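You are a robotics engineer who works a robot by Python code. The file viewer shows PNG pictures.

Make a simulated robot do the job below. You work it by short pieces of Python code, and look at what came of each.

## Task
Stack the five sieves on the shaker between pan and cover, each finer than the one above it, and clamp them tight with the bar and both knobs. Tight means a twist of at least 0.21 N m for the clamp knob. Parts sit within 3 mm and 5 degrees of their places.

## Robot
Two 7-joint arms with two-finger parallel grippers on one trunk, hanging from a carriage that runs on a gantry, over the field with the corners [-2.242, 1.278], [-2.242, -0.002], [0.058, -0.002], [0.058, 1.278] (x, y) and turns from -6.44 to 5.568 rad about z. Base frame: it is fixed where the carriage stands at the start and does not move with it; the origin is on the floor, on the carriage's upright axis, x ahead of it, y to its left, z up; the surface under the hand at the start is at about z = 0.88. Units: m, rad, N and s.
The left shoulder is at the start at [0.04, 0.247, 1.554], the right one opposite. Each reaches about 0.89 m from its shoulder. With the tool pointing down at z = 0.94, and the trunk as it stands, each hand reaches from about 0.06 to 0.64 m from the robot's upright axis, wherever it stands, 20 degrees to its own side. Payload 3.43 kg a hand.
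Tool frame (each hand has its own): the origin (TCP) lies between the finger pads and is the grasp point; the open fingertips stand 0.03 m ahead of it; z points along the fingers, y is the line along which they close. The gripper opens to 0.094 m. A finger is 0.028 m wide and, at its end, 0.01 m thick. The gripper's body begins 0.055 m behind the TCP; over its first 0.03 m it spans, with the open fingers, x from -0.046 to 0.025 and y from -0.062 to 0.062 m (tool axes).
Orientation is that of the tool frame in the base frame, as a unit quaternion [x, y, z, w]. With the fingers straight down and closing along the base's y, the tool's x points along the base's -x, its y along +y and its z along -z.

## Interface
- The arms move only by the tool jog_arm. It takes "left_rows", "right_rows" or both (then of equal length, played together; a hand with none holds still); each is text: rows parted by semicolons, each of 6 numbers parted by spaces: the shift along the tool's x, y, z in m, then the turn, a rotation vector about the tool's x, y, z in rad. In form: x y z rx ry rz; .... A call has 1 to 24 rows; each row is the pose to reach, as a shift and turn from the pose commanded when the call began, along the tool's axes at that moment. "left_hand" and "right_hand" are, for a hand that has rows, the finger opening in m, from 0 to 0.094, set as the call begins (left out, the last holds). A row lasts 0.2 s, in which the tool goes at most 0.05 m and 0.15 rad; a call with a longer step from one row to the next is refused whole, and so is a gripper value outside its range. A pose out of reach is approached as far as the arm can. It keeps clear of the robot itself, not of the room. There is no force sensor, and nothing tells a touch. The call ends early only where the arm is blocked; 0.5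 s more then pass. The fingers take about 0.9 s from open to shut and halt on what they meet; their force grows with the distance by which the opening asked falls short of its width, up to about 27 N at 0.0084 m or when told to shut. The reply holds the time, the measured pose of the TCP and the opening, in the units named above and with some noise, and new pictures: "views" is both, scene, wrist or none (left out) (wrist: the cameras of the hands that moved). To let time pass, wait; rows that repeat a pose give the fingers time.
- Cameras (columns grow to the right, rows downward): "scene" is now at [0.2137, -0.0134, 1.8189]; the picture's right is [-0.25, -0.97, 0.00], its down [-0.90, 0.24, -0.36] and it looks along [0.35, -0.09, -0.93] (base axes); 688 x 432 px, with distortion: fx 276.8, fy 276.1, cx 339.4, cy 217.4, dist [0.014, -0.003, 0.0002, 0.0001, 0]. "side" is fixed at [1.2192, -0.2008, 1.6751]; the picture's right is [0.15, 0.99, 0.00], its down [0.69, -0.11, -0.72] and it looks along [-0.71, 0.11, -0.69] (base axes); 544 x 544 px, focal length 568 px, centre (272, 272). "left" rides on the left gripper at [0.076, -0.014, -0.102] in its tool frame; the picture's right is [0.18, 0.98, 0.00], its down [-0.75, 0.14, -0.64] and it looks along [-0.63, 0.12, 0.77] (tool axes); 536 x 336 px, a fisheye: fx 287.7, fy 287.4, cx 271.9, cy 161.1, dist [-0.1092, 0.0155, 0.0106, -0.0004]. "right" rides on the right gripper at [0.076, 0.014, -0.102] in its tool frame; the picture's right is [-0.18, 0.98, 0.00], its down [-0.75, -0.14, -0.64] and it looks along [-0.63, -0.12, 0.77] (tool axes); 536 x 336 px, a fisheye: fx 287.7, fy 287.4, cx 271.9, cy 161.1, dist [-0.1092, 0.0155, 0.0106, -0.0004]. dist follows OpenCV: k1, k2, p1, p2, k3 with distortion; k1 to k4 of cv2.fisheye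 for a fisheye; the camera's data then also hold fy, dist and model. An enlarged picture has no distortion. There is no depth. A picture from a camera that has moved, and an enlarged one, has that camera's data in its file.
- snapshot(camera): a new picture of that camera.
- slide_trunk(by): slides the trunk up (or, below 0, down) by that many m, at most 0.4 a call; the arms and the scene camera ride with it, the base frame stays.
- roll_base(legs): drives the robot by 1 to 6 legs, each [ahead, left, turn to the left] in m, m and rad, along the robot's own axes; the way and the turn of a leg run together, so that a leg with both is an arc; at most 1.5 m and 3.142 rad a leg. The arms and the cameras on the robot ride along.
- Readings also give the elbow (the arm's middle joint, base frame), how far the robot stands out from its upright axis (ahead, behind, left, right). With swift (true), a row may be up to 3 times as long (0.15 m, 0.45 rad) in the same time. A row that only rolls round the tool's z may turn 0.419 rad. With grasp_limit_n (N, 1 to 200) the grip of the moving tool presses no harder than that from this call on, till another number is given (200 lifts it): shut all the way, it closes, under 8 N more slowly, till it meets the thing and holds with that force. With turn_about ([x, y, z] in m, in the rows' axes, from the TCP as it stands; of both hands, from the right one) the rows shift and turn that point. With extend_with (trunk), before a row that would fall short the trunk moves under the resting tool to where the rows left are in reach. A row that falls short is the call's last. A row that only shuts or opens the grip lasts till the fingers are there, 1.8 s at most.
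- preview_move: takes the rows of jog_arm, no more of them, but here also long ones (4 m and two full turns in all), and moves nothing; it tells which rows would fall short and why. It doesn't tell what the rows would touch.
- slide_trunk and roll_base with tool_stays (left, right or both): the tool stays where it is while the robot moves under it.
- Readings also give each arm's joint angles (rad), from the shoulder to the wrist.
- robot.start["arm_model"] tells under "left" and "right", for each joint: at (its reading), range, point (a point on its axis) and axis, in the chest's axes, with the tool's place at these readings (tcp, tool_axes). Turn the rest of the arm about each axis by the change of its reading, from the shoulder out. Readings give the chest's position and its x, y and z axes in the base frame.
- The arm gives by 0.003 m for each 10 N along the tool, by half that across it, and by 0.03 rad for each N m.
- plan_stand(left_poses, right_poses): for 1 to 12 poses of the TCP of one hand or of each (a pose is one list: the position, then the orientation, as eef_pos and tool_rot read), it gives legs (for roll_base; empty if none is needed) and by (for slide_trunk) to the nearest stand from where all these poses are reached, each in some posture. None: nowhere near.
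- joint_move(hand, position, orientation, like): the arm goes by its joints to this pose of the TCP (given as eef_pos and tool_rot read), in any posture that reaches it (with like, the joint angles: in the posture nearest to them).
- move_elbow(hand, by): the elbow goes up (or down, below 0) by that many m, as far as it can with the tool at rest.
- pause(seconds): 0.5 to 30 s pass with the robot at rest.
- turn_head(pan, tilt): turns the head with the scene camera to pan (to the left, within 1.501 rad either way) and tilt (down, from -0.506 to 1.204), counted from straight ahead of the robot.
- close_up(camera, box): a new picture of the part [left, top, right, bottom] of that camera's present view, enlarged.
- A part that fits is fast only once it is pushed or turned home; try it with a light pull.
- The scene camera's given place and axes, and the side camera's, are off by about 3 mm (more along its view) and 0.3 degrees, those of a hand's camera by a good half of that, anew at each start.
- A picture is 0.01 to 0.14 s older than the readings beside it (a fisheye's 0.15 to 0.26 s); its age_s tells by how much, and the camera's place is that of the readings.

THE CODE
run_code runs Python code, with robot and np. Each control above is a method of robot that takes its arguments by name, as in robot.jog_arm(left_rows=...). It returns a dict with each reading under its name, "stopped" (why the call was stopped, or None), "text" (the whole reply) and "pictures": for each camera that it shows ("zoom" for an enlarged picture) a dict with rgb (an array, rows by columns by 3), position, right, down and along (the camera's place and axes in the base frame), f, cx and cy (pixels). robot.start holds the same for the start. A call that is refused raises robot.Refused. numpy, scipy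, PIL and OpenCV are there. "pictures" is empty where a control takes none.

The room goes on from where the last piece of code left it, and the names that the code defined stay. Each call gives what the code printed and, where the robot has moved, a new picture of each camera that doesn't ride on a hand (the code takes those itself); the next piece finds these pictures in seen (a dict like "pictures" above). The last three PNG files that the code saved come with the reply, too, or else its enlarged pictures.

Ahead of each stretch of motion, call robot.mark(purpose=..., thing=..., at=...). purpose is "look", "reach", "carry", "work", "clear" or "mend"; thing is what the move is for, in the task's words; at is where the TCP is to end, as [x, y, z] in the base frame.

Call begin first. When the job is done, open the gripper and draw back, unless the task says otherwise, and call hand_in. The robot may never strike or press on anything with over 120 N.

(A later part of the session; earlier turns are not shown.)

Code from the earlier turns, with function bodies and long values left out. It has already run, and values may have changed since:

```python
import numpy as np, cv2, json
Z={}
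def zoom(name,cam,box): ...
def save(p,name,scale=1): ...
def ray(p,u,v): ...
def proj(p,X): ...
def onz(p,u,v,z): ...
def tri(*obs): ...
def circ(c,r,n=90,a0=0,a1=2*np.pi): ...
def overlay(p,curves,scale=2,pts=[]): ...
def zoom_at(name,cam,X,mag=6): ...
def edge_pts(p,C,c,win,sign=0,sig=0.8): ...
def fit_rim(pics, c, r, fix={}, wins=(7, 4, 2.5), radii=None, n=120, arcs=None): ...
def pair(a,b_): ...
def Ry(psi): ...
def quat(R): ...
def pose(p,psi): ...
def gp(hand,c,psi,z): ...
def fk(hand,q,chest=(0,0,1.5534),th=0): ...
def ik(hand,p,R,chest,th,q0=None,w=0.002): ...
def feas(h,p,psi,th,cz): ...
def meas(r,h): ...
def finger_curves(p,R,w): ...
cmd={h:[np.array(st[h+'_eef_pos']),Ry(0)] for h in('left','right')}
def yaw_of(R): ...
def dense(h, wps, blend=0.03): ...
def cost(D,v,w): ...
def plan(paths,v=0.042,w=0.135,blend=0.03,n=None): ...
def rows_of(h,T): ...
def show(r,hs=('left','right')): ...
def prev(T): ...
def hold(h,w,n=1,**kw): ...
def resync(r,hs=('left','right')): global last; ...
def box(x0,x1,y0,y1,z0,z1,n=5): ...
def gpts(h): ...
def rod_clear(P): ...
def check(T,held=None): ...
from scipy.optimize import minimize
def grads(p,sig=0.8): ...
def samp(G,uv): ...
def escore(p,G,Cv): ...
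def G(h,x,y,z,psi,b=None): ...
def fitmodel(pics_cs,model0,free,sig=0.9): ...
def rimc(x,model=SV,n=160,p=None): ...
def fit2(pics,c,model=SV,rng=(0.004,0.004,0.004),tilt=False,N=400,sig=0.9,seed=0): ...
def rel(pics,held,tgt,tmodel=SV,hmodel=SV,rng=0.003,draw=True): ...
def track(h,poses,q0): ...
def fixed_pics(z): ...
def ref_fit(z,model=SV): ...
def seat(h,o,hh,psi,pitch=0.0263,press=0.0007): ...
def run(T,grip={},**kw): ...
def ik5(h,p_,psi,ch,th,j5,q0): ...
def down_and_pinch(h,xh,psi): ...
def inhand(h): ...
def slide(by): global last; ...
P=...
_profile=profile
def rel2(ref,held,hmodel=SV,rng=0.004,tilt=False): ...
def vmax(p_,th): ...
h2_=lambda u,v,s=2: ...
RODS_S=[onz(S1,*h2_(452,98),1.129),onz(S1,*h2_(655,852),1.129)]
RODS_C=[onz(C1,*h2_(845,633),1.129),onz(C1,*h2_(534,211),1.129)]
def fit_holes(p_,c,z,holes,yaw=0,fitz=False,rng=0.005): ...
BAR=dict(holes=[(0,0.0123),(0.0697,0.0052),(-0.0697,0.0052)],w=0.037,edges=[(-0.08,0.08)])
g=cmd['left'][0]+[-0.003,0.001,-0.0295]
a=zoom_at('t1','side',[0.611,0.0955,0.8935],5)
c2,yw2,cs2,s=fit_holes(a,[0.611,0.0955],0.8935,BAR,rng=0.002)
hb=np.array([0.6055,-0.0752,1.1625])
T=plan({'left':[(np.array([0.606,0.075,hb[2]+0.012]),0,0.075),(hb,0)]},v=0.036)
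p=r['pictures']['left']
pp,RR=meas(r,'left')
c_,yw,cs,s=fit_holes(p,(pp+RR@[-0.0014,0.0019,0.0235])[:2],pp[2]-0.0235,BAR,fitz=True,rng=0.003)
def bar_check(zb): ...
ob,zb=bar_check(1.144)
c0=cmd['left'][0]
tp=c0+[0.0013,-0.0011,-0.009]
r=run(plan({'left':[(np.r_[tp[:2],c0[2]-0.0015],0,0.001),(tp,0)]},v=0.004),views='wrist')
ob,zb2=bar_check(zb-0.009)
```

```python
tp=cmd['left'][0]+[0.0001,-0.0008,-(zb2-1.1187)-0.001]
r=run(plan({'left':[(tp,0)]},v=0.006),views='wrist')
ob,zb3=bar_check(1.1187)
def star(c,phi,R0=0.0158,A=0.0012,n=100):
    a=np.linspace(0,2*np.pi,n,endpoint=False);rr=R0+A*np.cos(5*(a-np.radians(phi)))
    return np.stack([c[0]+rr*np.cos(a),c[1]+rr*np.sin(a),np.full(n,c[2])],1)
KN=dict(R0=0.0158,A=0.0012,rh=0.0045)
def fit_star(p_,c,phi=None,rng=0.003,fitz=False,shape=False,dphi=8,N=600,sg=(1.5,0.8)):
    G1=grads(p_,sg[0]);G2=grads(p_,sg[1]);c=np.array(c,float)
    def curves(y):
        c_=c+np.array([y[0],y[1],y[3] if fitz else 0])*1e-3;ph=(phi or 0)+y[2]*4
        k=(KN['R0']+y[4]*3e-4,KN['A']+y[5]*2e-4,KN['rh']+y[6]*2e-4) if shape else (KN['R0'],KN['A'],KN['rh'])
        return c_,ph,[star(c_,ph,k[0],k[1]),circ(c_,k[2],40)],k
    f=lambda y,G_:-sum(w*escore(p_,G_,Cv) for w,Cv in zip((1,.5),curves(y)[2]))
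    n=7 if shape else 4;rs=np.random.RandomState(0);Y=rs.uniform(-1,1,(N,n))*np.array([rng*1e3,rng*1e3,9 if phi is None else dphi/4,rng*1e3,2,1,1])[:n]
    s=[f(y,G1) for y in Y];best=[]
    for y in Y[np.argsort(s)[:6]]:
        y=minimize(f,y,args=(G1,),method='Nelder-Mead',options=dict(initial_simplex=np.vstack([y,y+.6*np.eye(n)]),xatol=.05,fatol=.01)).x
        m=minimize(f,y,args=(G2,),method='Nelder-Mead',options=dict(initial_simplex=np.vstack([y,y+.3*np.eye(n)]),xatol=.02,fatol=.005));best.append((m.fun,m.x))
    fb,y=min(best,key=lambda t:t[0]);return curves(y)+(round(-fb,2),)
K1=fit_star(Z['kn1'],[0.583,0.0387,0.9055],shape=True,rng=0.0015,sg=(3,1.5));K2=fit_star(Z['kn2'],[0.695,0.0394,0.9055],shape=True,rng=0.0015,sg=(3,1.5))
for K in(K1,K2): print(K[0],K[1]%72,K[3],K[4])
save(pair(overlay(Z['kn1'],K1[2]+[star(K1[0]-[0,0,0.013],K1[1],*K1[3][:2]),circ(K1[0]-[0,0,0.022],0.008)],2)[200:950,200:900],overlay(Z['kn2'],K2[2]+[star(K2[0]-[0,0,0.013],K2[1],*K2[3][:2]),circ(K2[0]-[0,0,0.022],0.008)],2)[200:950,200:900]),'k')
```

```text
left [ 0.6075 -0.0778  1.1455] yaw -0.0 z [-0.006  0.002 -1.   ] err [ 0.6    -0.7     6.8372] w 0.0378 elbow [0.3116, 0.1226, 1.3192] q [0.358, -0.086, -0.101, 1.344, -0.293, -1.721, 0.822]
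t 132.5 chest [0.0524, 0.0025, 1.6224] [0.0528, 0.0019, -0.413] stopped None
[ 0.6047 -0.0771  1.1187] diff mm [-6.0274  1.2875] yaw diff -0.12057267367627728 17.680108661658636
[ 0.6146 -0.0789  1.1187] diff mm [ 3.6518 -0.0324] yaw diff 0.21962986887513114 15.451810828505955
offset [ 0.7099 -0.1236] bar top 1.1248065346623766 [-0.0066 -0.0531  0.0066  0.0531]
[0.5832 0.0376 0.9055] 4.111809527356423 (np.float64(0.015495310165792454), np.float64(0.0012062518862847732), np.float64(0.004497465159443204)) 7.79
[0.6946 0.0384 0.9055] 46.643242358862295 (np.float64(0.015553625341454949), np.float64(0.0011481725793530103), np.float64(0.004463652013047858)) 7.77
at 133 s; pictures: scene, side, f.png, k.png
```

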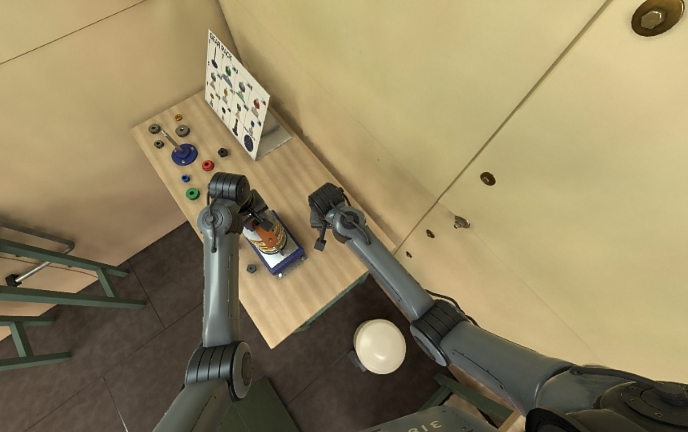

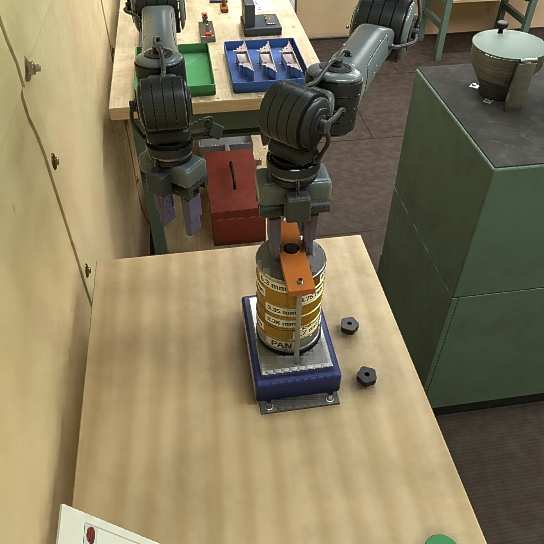

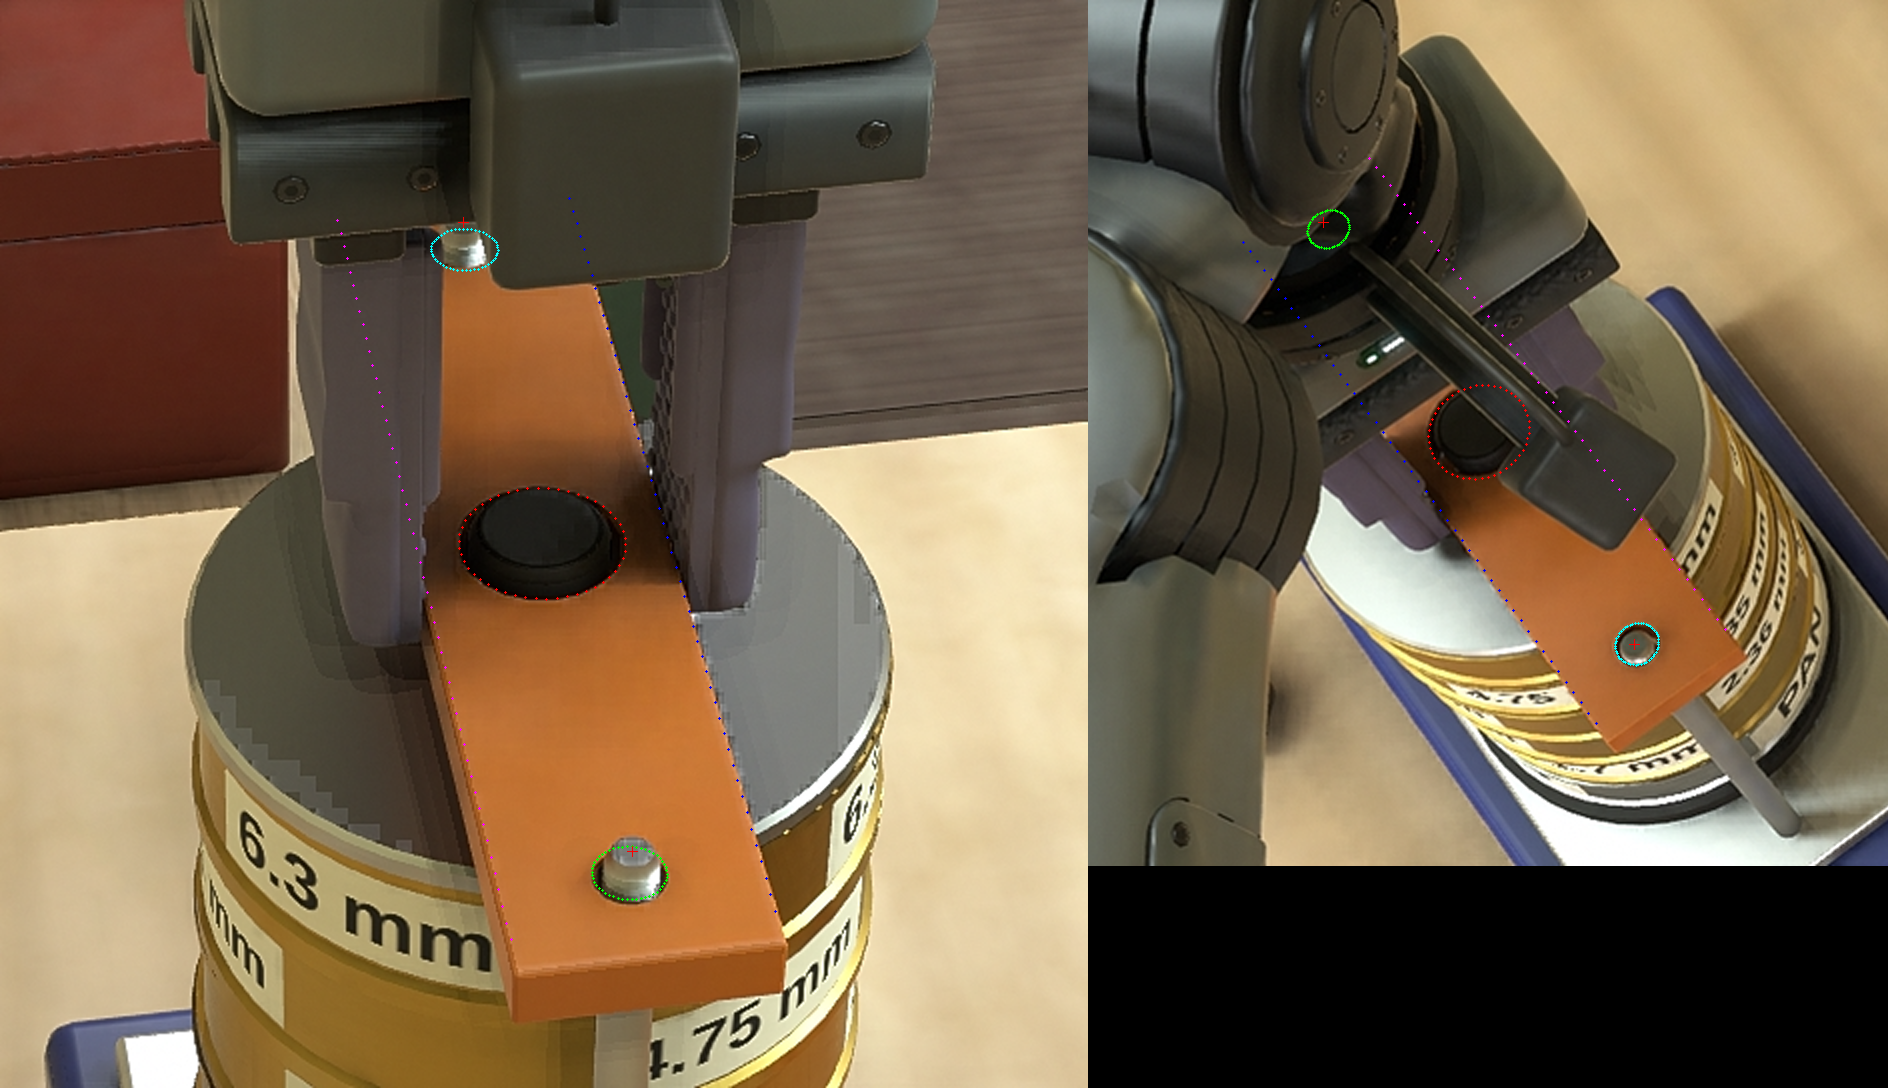

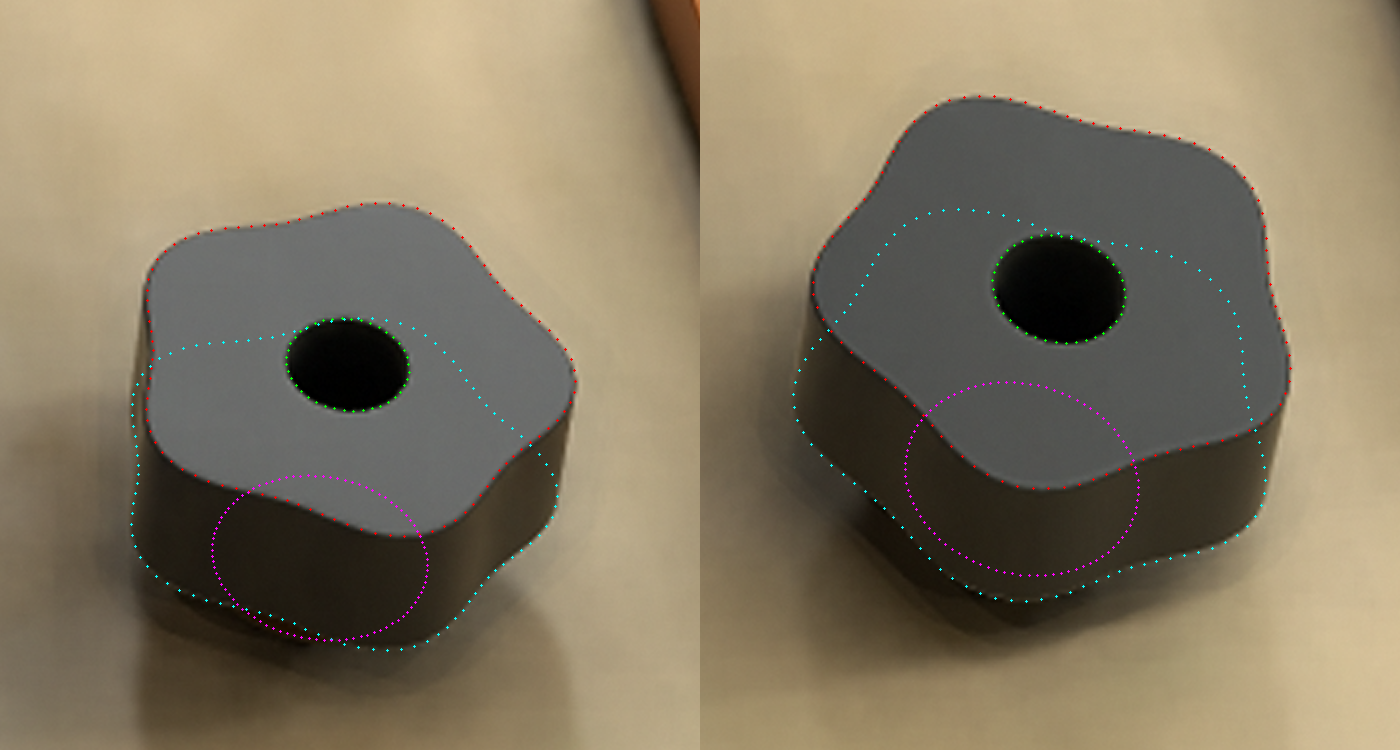

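```python
p=r['pictures']['left'];pp,RR=meas(r,'left')
c_,yw,cs,s=fit_holes(p,(pp+RR@[-0.0014,0.0019,0.0235])[:2],pp[2]-0.0235,BAR,fitz=True,rng=0.003);print(c_,yw,s,RR.T@(c_-pp))
pr=robot.snapshot(camera='right')['pictures']['right'];print(proj(pr,[0.61,-0.078,1.11]),proj(pr,[0.54,-0.078,1.11]))
save(pair(overlay(p,cs,2),overlay(pr,[],2)),'w')
a=zoom_at('t1','side',[.645,-.078,1.12],8);b_=zoom_at('t2','scene',[.57,-.078,1.12],10)
save(pair(overlay(a,[],2),overlay(b_,[],2)[:,200:1150]),'f')
a=zoom_at('t3','side',[.612,-.078,1.118],12)
im=np.asarray(a['rgb']).astype(float)/255;save(cv2.resize((im**0.5*255).astype(np.uint8),None,fx=2,fy=2,interpolation=cv2.INTER_CUBIC),'k')
```

```text
[ 0.6095 -0.0768  1.1228] 0.2495673834055624 16.38023272535978 [-0.0021  0.001   0.0227]
[[564.4738 122.8407]] [[555.2563  49.5467]]
at 133 s; pictures: k.png
```

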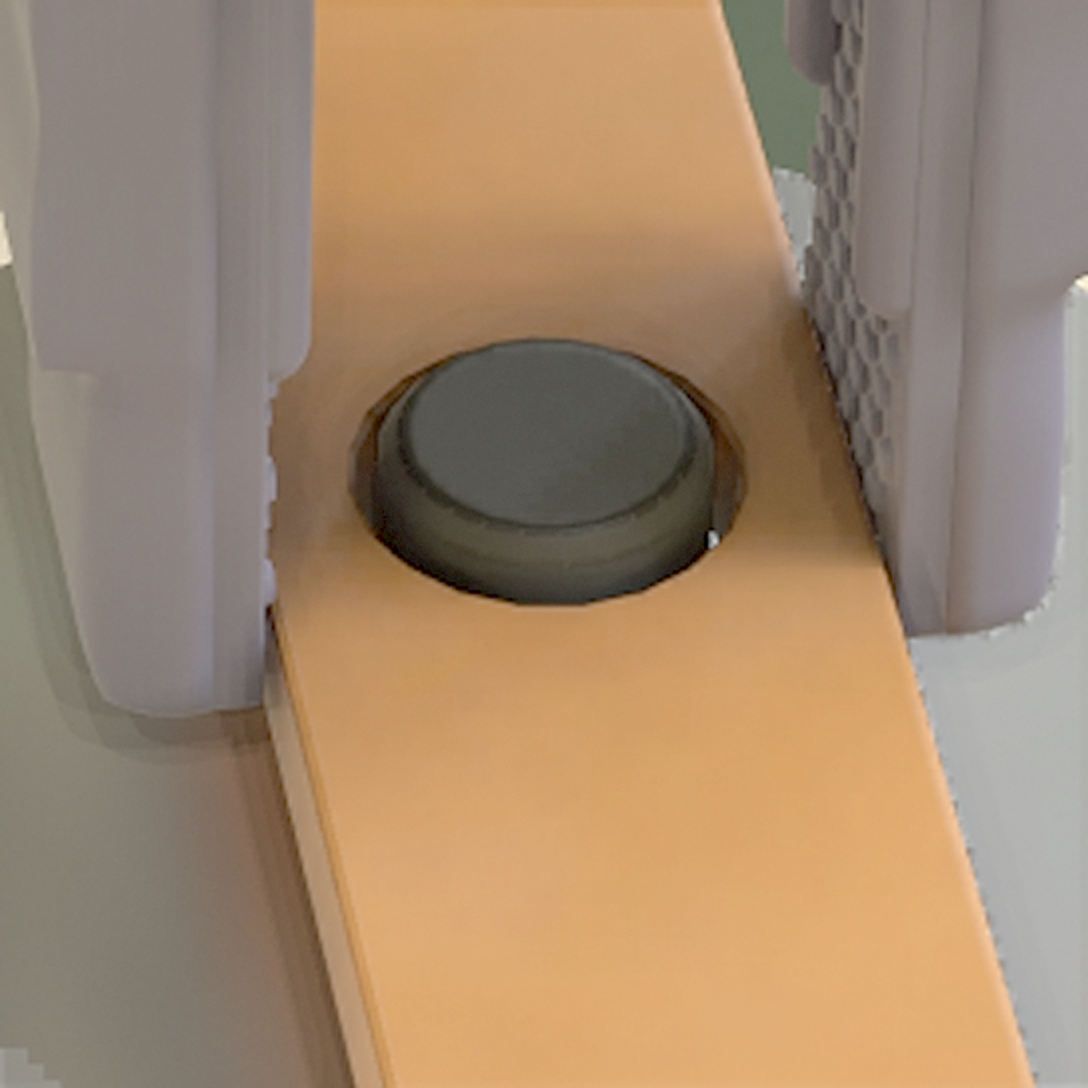

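View /workdir/runs/start0/f.png

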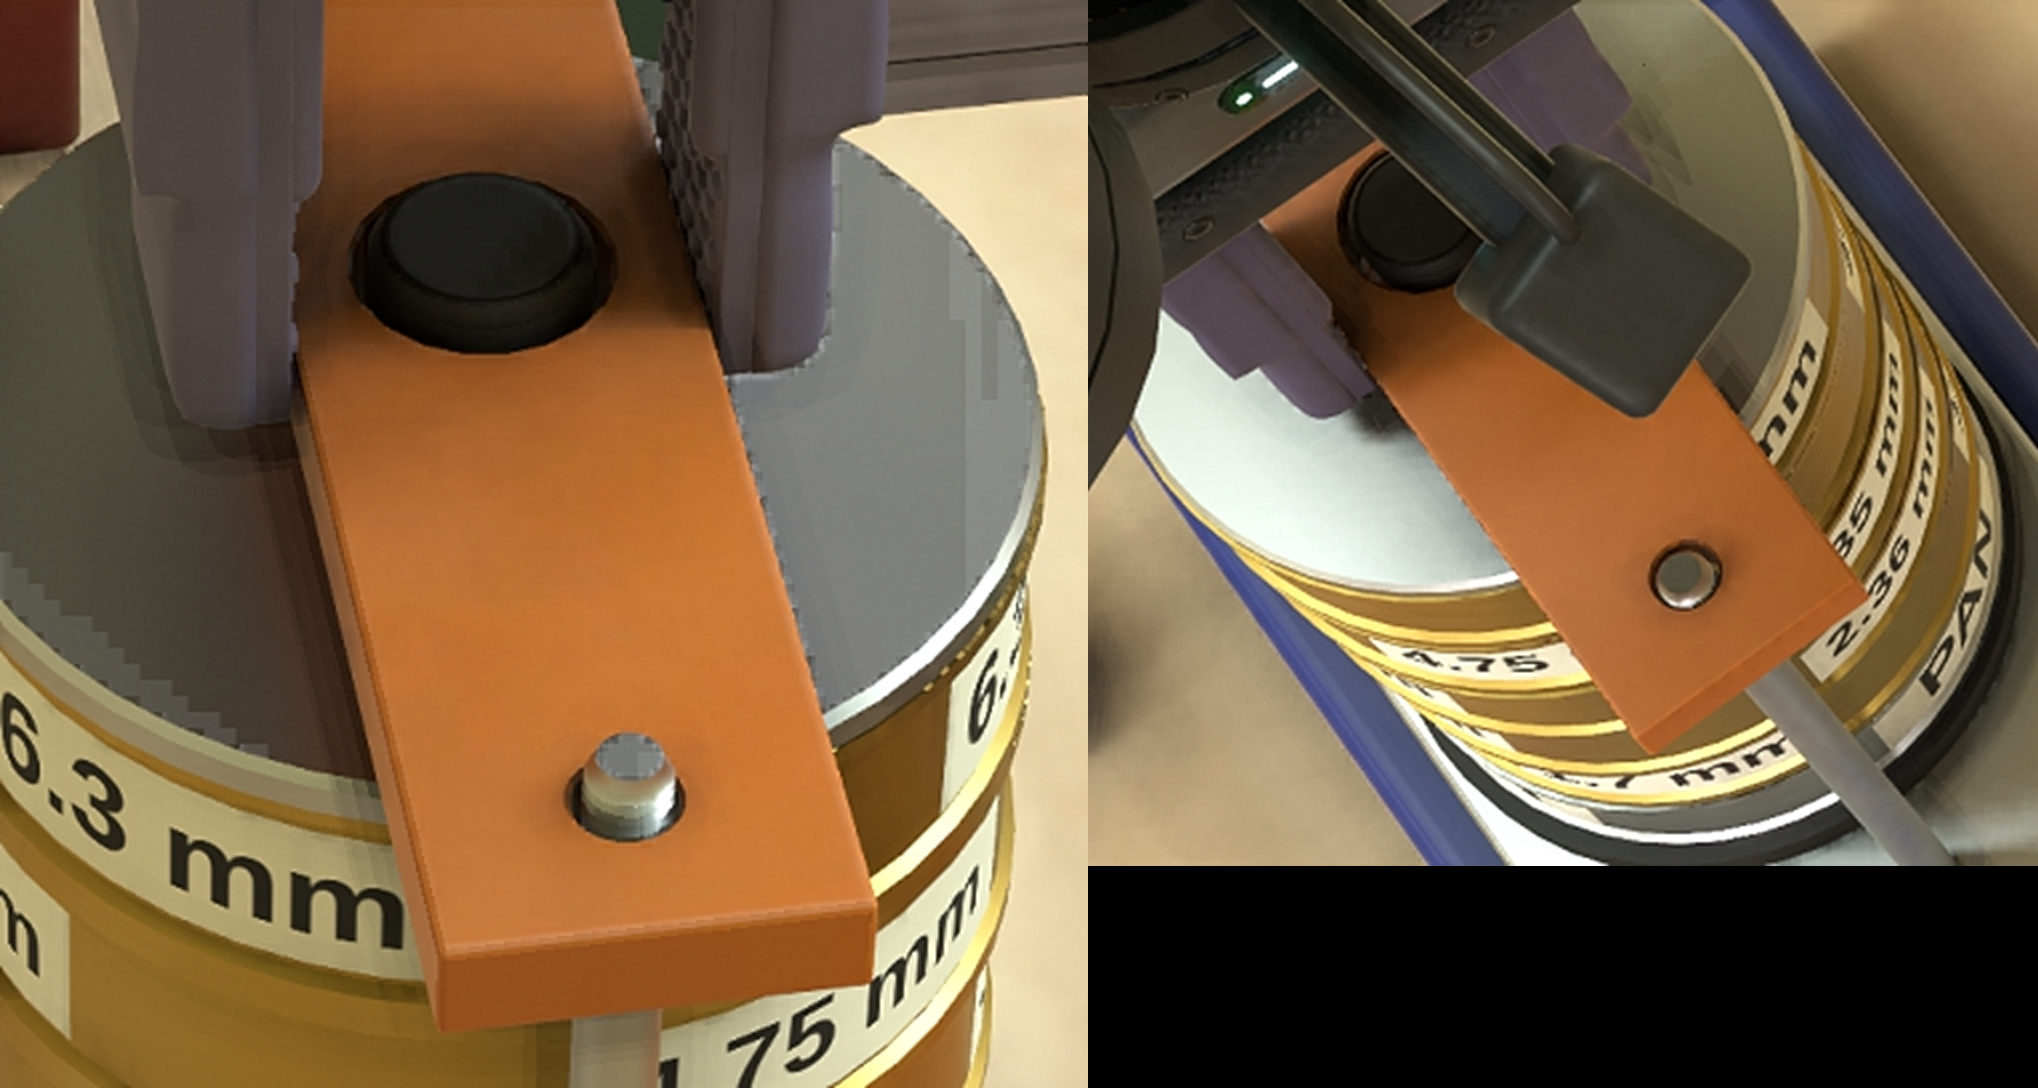

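View /workdir/runs/start0/w.png

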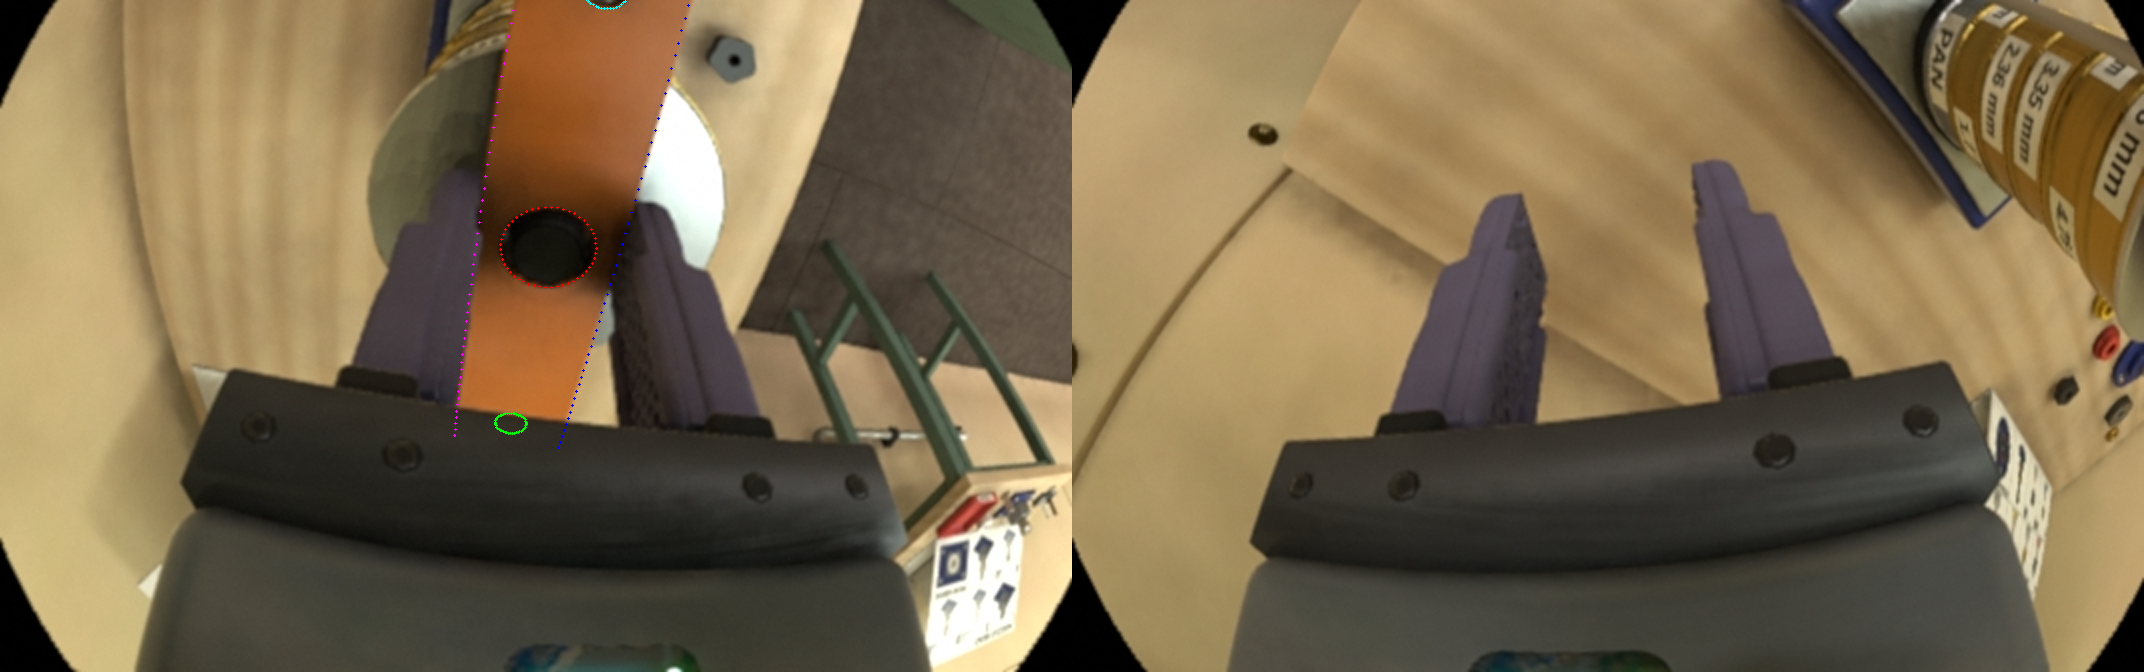

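```python
robot.mark(purpose='mend',thing='bar',at=[0.6062,-0.0775,1.1395])
c0=cmd['left'][0]
T={'left':np.array([[*(c0+[0,0,0.004]),0],[*(c0+[-0.0006,0,0.0055]),0],[*(c0+[-0.0013,0,0.0052]),0],[*(c0+[-0.0013,0,0.004]),0]])}
r=run(T,views='wrist')
ob,zb3=bar_check(1.1225)
```

```text
left [ 0.6057 -0.0769  1.143 ] yaw -0.1 z [-0.004  0.    -1.   ] err [0.1    0.2    0.3372] w 0.0378 elbow [0.3081, 0.1209, 1.3142] q [0.349, -0.084, -0.101, 1.349, -0.293, -1.714, 0.82]
t 133.7 chest [0.0524, 0.0023, 1.6221] [0.0529, 0.0019, -0.413] stopped None
[ 0.6106 -0.0778  1.1225] diff mm [-0.1262  0.5577] yaw diff -0.1411721926115648 19.13941528139033
[ 0.6101 -0.0784  1.1225] diff mm [-0.7743  0.5365] yaw diff -0.4923295999957891 13.786951557772921
offset [-0.5752  0.5968] bar top 1.122098012107767 [-0.0063 -0.0504  0.0063  0.0504]
at 134 s; pictures: scene, side, f.png
```

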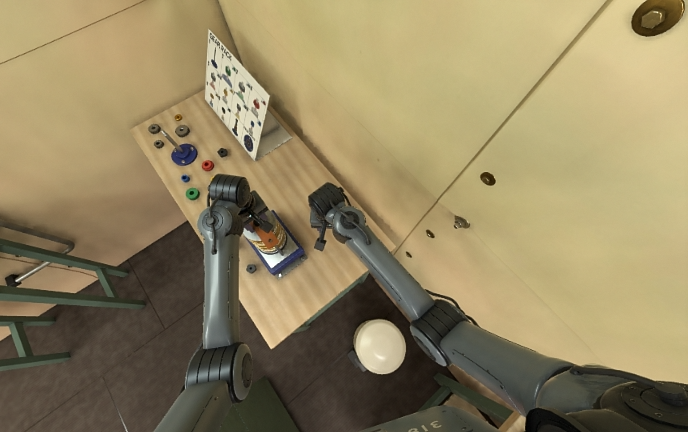

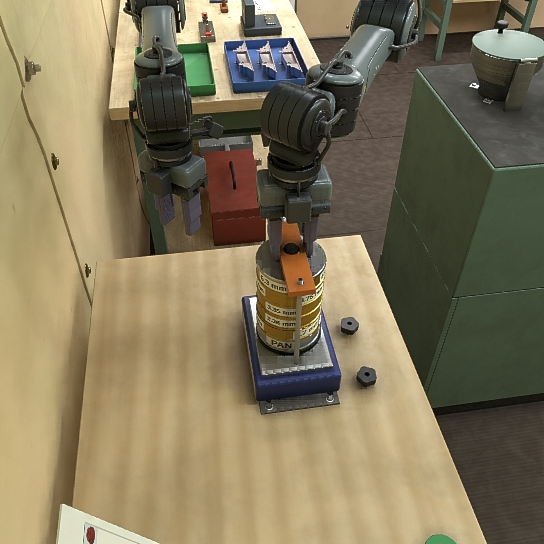

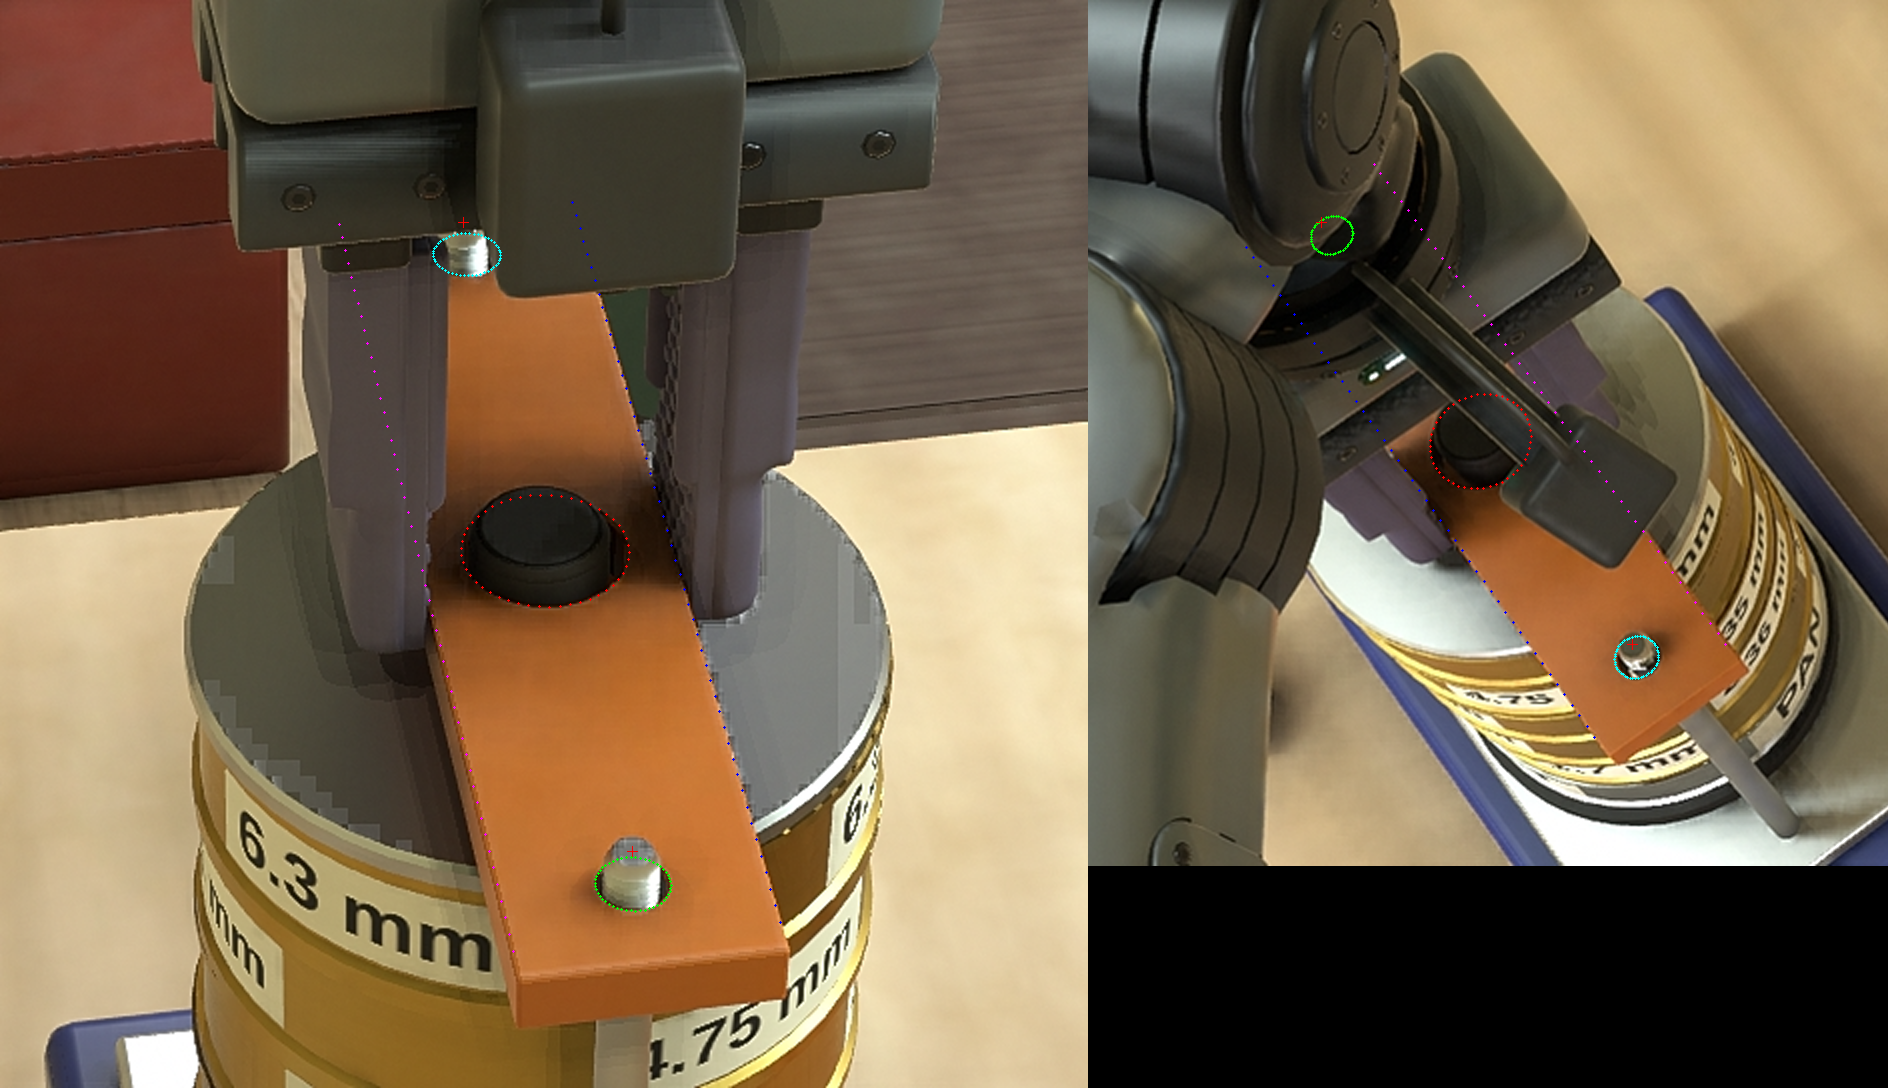

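```python
robot.mark(purpose='carry',thing='bar',at=[0.6058,-0.0773,1.1395])
tp=cmd['left'][0]+[0.0001,-0.0004,-0.005]
r=run(plan({'left':[(tp,0)]},v=0.004),views='wrist')
ob,zb3=bar_check(1.119)
```

```text
left [ 0.606  -0.0774  1.1401] yaw -0.1 z [-0.004 -0.002 -1.   ] err [0.3    0.1    2.4372] w 0.0378 elbow [0.3086, 0.1232, 1.3159] q [0.349, -0.082, -0.103, 1.34, -0.291, -1.703, 0.82]
t 134.7 chest [0.0525, 0.0023, 1.6222] [0.0529, 0.0019, -0.413] stopped None
[ 0.611  -0.0784  1.119 ] diff mm [ 0.2548 -0.0438] yaw diff -0.1564122162510951 19.48511962767001
[ 0.61   -0.0787  1.119 ] diff mm [-0.9203  0.2229] yaw diff -0.4767673953538472 13.132770892273367
offset [-0.5662  0.182 ] bar top 1.1182425798634692 [ 0.0074  0.0592 -0.0074 -0.0592]
at 135 s; pictures: scene, side, f.png
```

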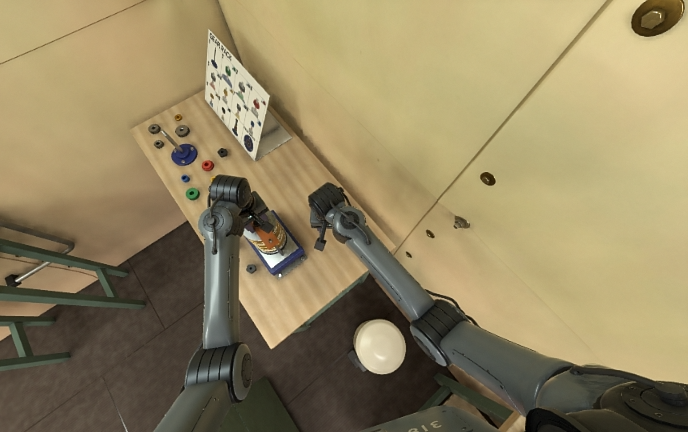

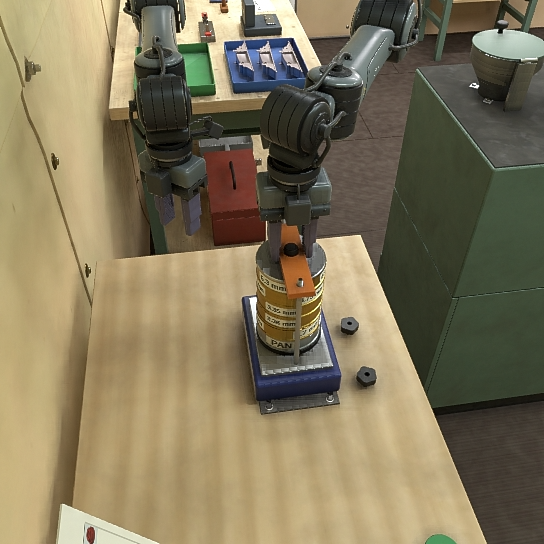

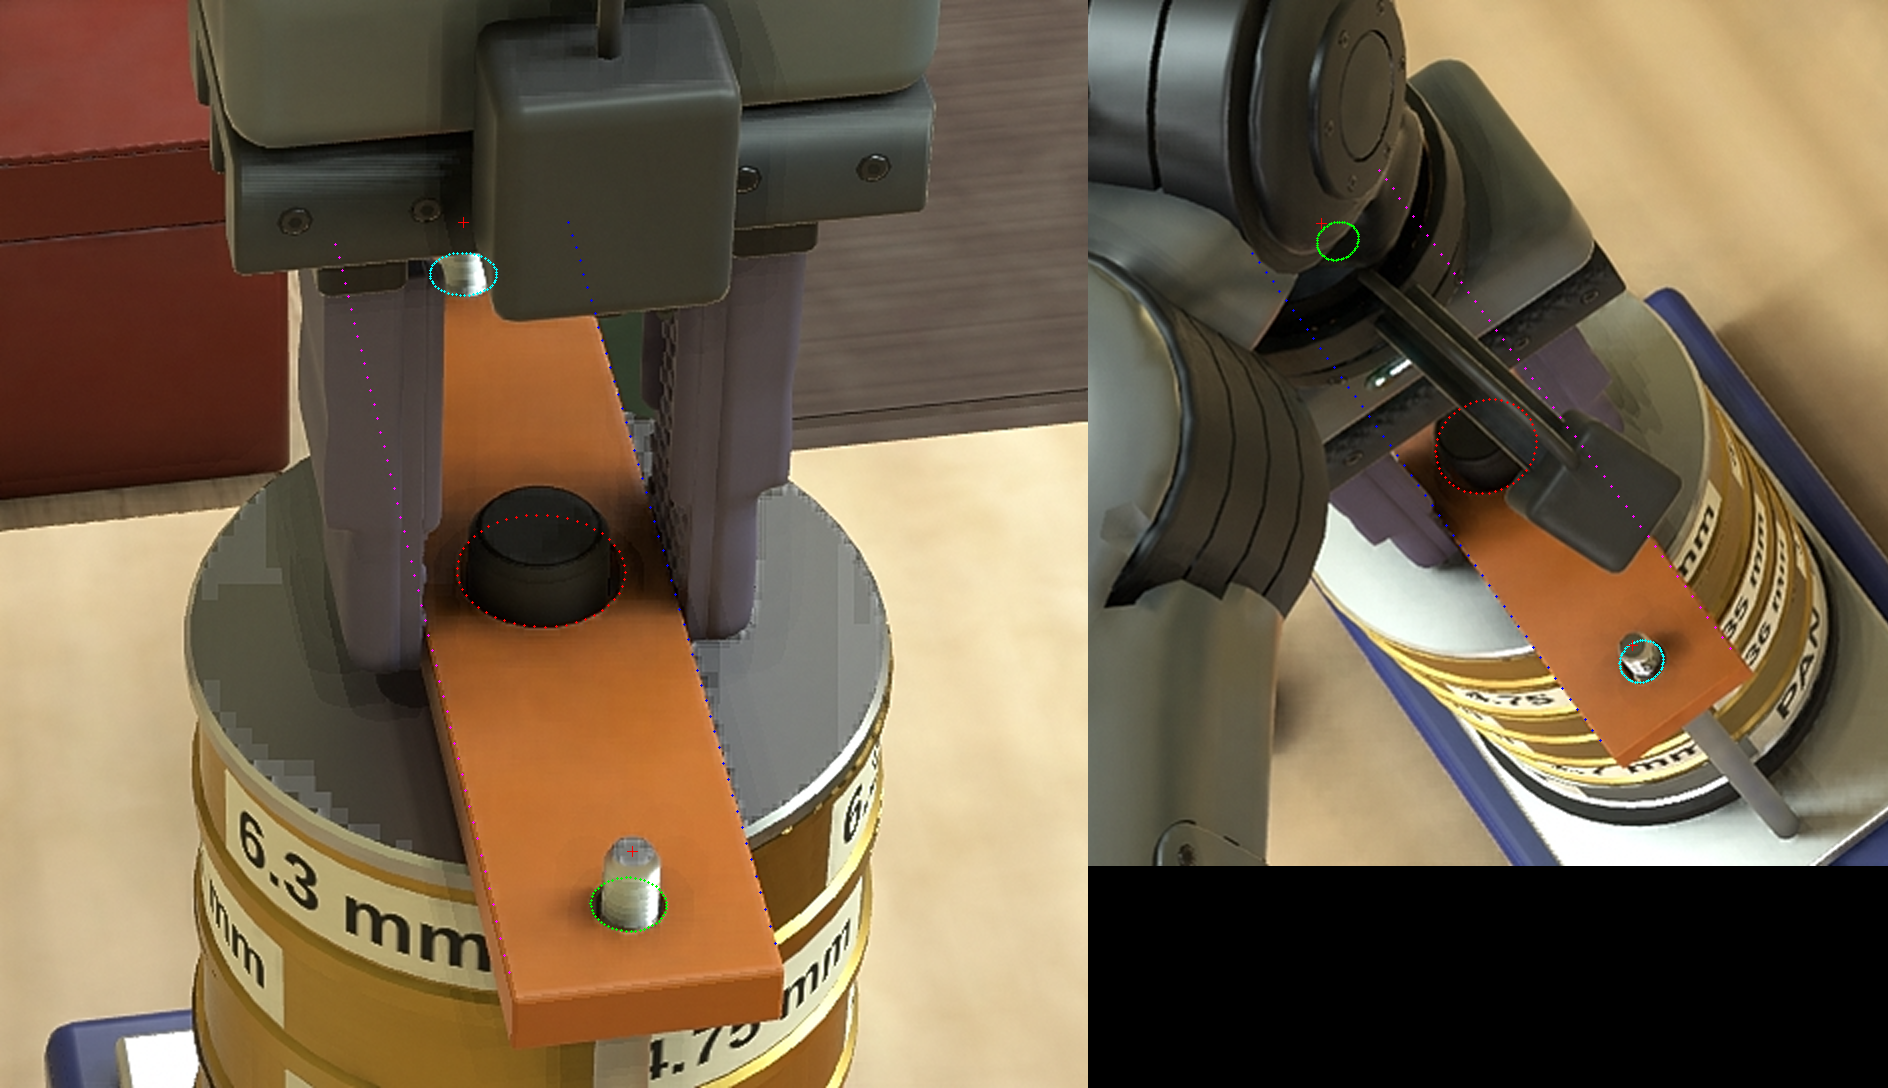

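```python
KN.update(R0=0.0155,A=0.00118,rh=0.00448)
robot.mark(purpose='clear',thing='bar',at=[float(v) for v in cmd['left'][0]+[0,0,0.035]])
hold('left',0.052,quiet=True)
psi=22.1
g=np.array([0.5793,0.041,0.9155])-0.001*Ry(psi)[:,1]
robot.mark(purpose='reach',thing='clamp knob',at=[float(v) for v in g])
up=cmd['left'][0]+[0,0,0.036]
T=plan({'left':[(up,0,0.014),(np.array([0.59,0.055,1.168]),5,0.06),(g+[0,0.006,0.08],psi,0.02),(g+[0,0,0.026],psi)]},v=0.04);check(T);print(T['left'].T)
gs=gpts('left');print('stack clearance',min(np.min(np.linalg.norm((P:=gs@Ry(x[3]).T+x[:3])[:,:2]-[0.609,-0.077],axis=1)[P[:,2]<1.11],initial=1)-0.052 for x in np.vstack([T['left'],np.r_[g,psi]])))
prev(T)
```

```text
left gripper-rod 0.045
[[ 0.6057  0.6056  0.6015  0.5972  0.5927  0.5884  0.5858  0.5836  0.5814
   0.5798  0.5797  0.5797  0.5797]
 [-0.0775 -0.0762 -0.0424 -0.0062  0.0287  0.0497  0.0514  0.0495  0.0476
   0.0451  0.0424  0.0407  0.0401]
 [ 1.145   1.1667  1.1722  1.1706  1.1622  1.1338  1.0975  1.0611  1.0247
   0.9882  0.9623  0.9467  0.9415]
 [ 0.      0.0473  1.3231  2.6917  4.7097  8.2737 11.9848 15.5973 19.2098
  21.9012 22.1    22.1    22.1   ]]
stack clearance 0.011507932924087381
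{'left': 13} every row is in reach
at 136 s; pictures: scene, side
```

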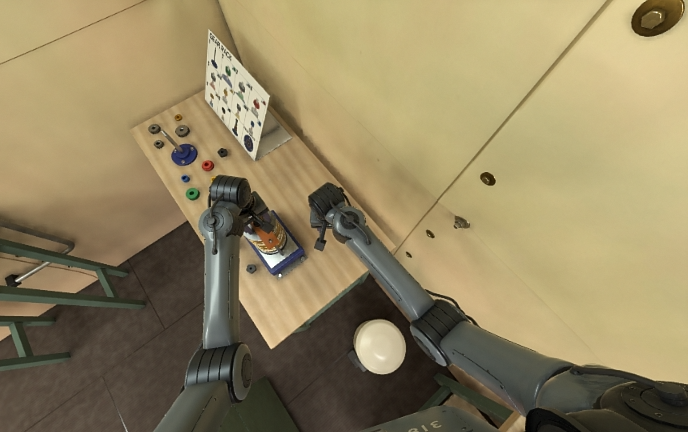

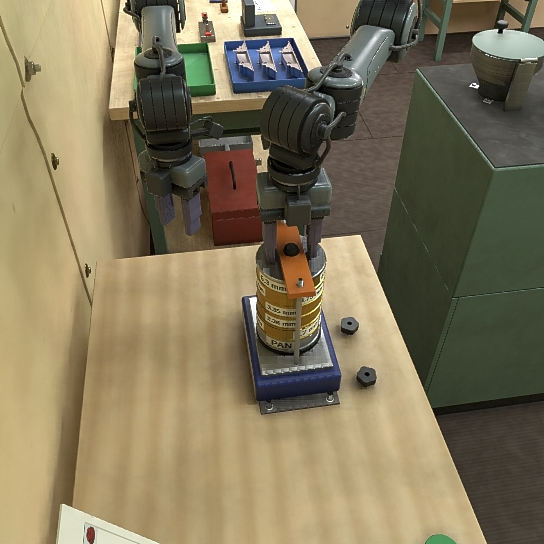

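```python
r=run(T,views='wrist')
p=r['pictures']['left'];pp,RR=meas(r,'left')
K=fit_star(p,[0.5793,0.041,0.9005],phi=4.1,fitz=True,rng=0.003);print(K[0],K[1],K[4],RR.T@(K[0]-pp))
K_=fit_star(p,[0.5793,0.041,0.9002],phi=4.1,rng=0.003);print(K_[0],K_[1],K_[4],RR.T@(K_[0]-pp))
save(overlay(p,K[2],3),'w')
ob,zb3=bar_check(1.119)
```

```text
left [0.5816 0.0388 0.9418] yaw 22.0 z [ 0.0035  0.0027 -1.    ] err [ 1.9238 -1.2735  0.3   ] w 0.0516 elbow [0.2947, 0.1836, 1.3011] q [0.232, 0.052, -0.061, 0.948, -0.155, -1.168, 0.983]
t 138.5 chest [0.0525, 0.0023, 1.6223] [0.0529, 0.0019, -0.413] stopped None
[0.5788 0.0392 0.9   ] 4.42319939081138 7.34 [0.0026 0.0014 0.0418]
[0.5787 0.0391 0.9002] 4.389667253423512 7.34 [0.0027 0.0013 0.0416]
[ 0.6108 -0.0782  1.119 ] diff mm [0.0137 0.1935] yaw diff -0.09934822264138046 26.229575817121848
[ 0.6103 -0.0789  1.119 ] diff mm [-0.6581  0.034 ] yaw diff -0.31792821681102923 26.712849469642077
offset [-0.4481  0.1637] bar top 1.1185916278347179 [-0.015  -0.1199  0.015   0.1199]
at 139 s; pictures: scene, side, w.png, f.png
```

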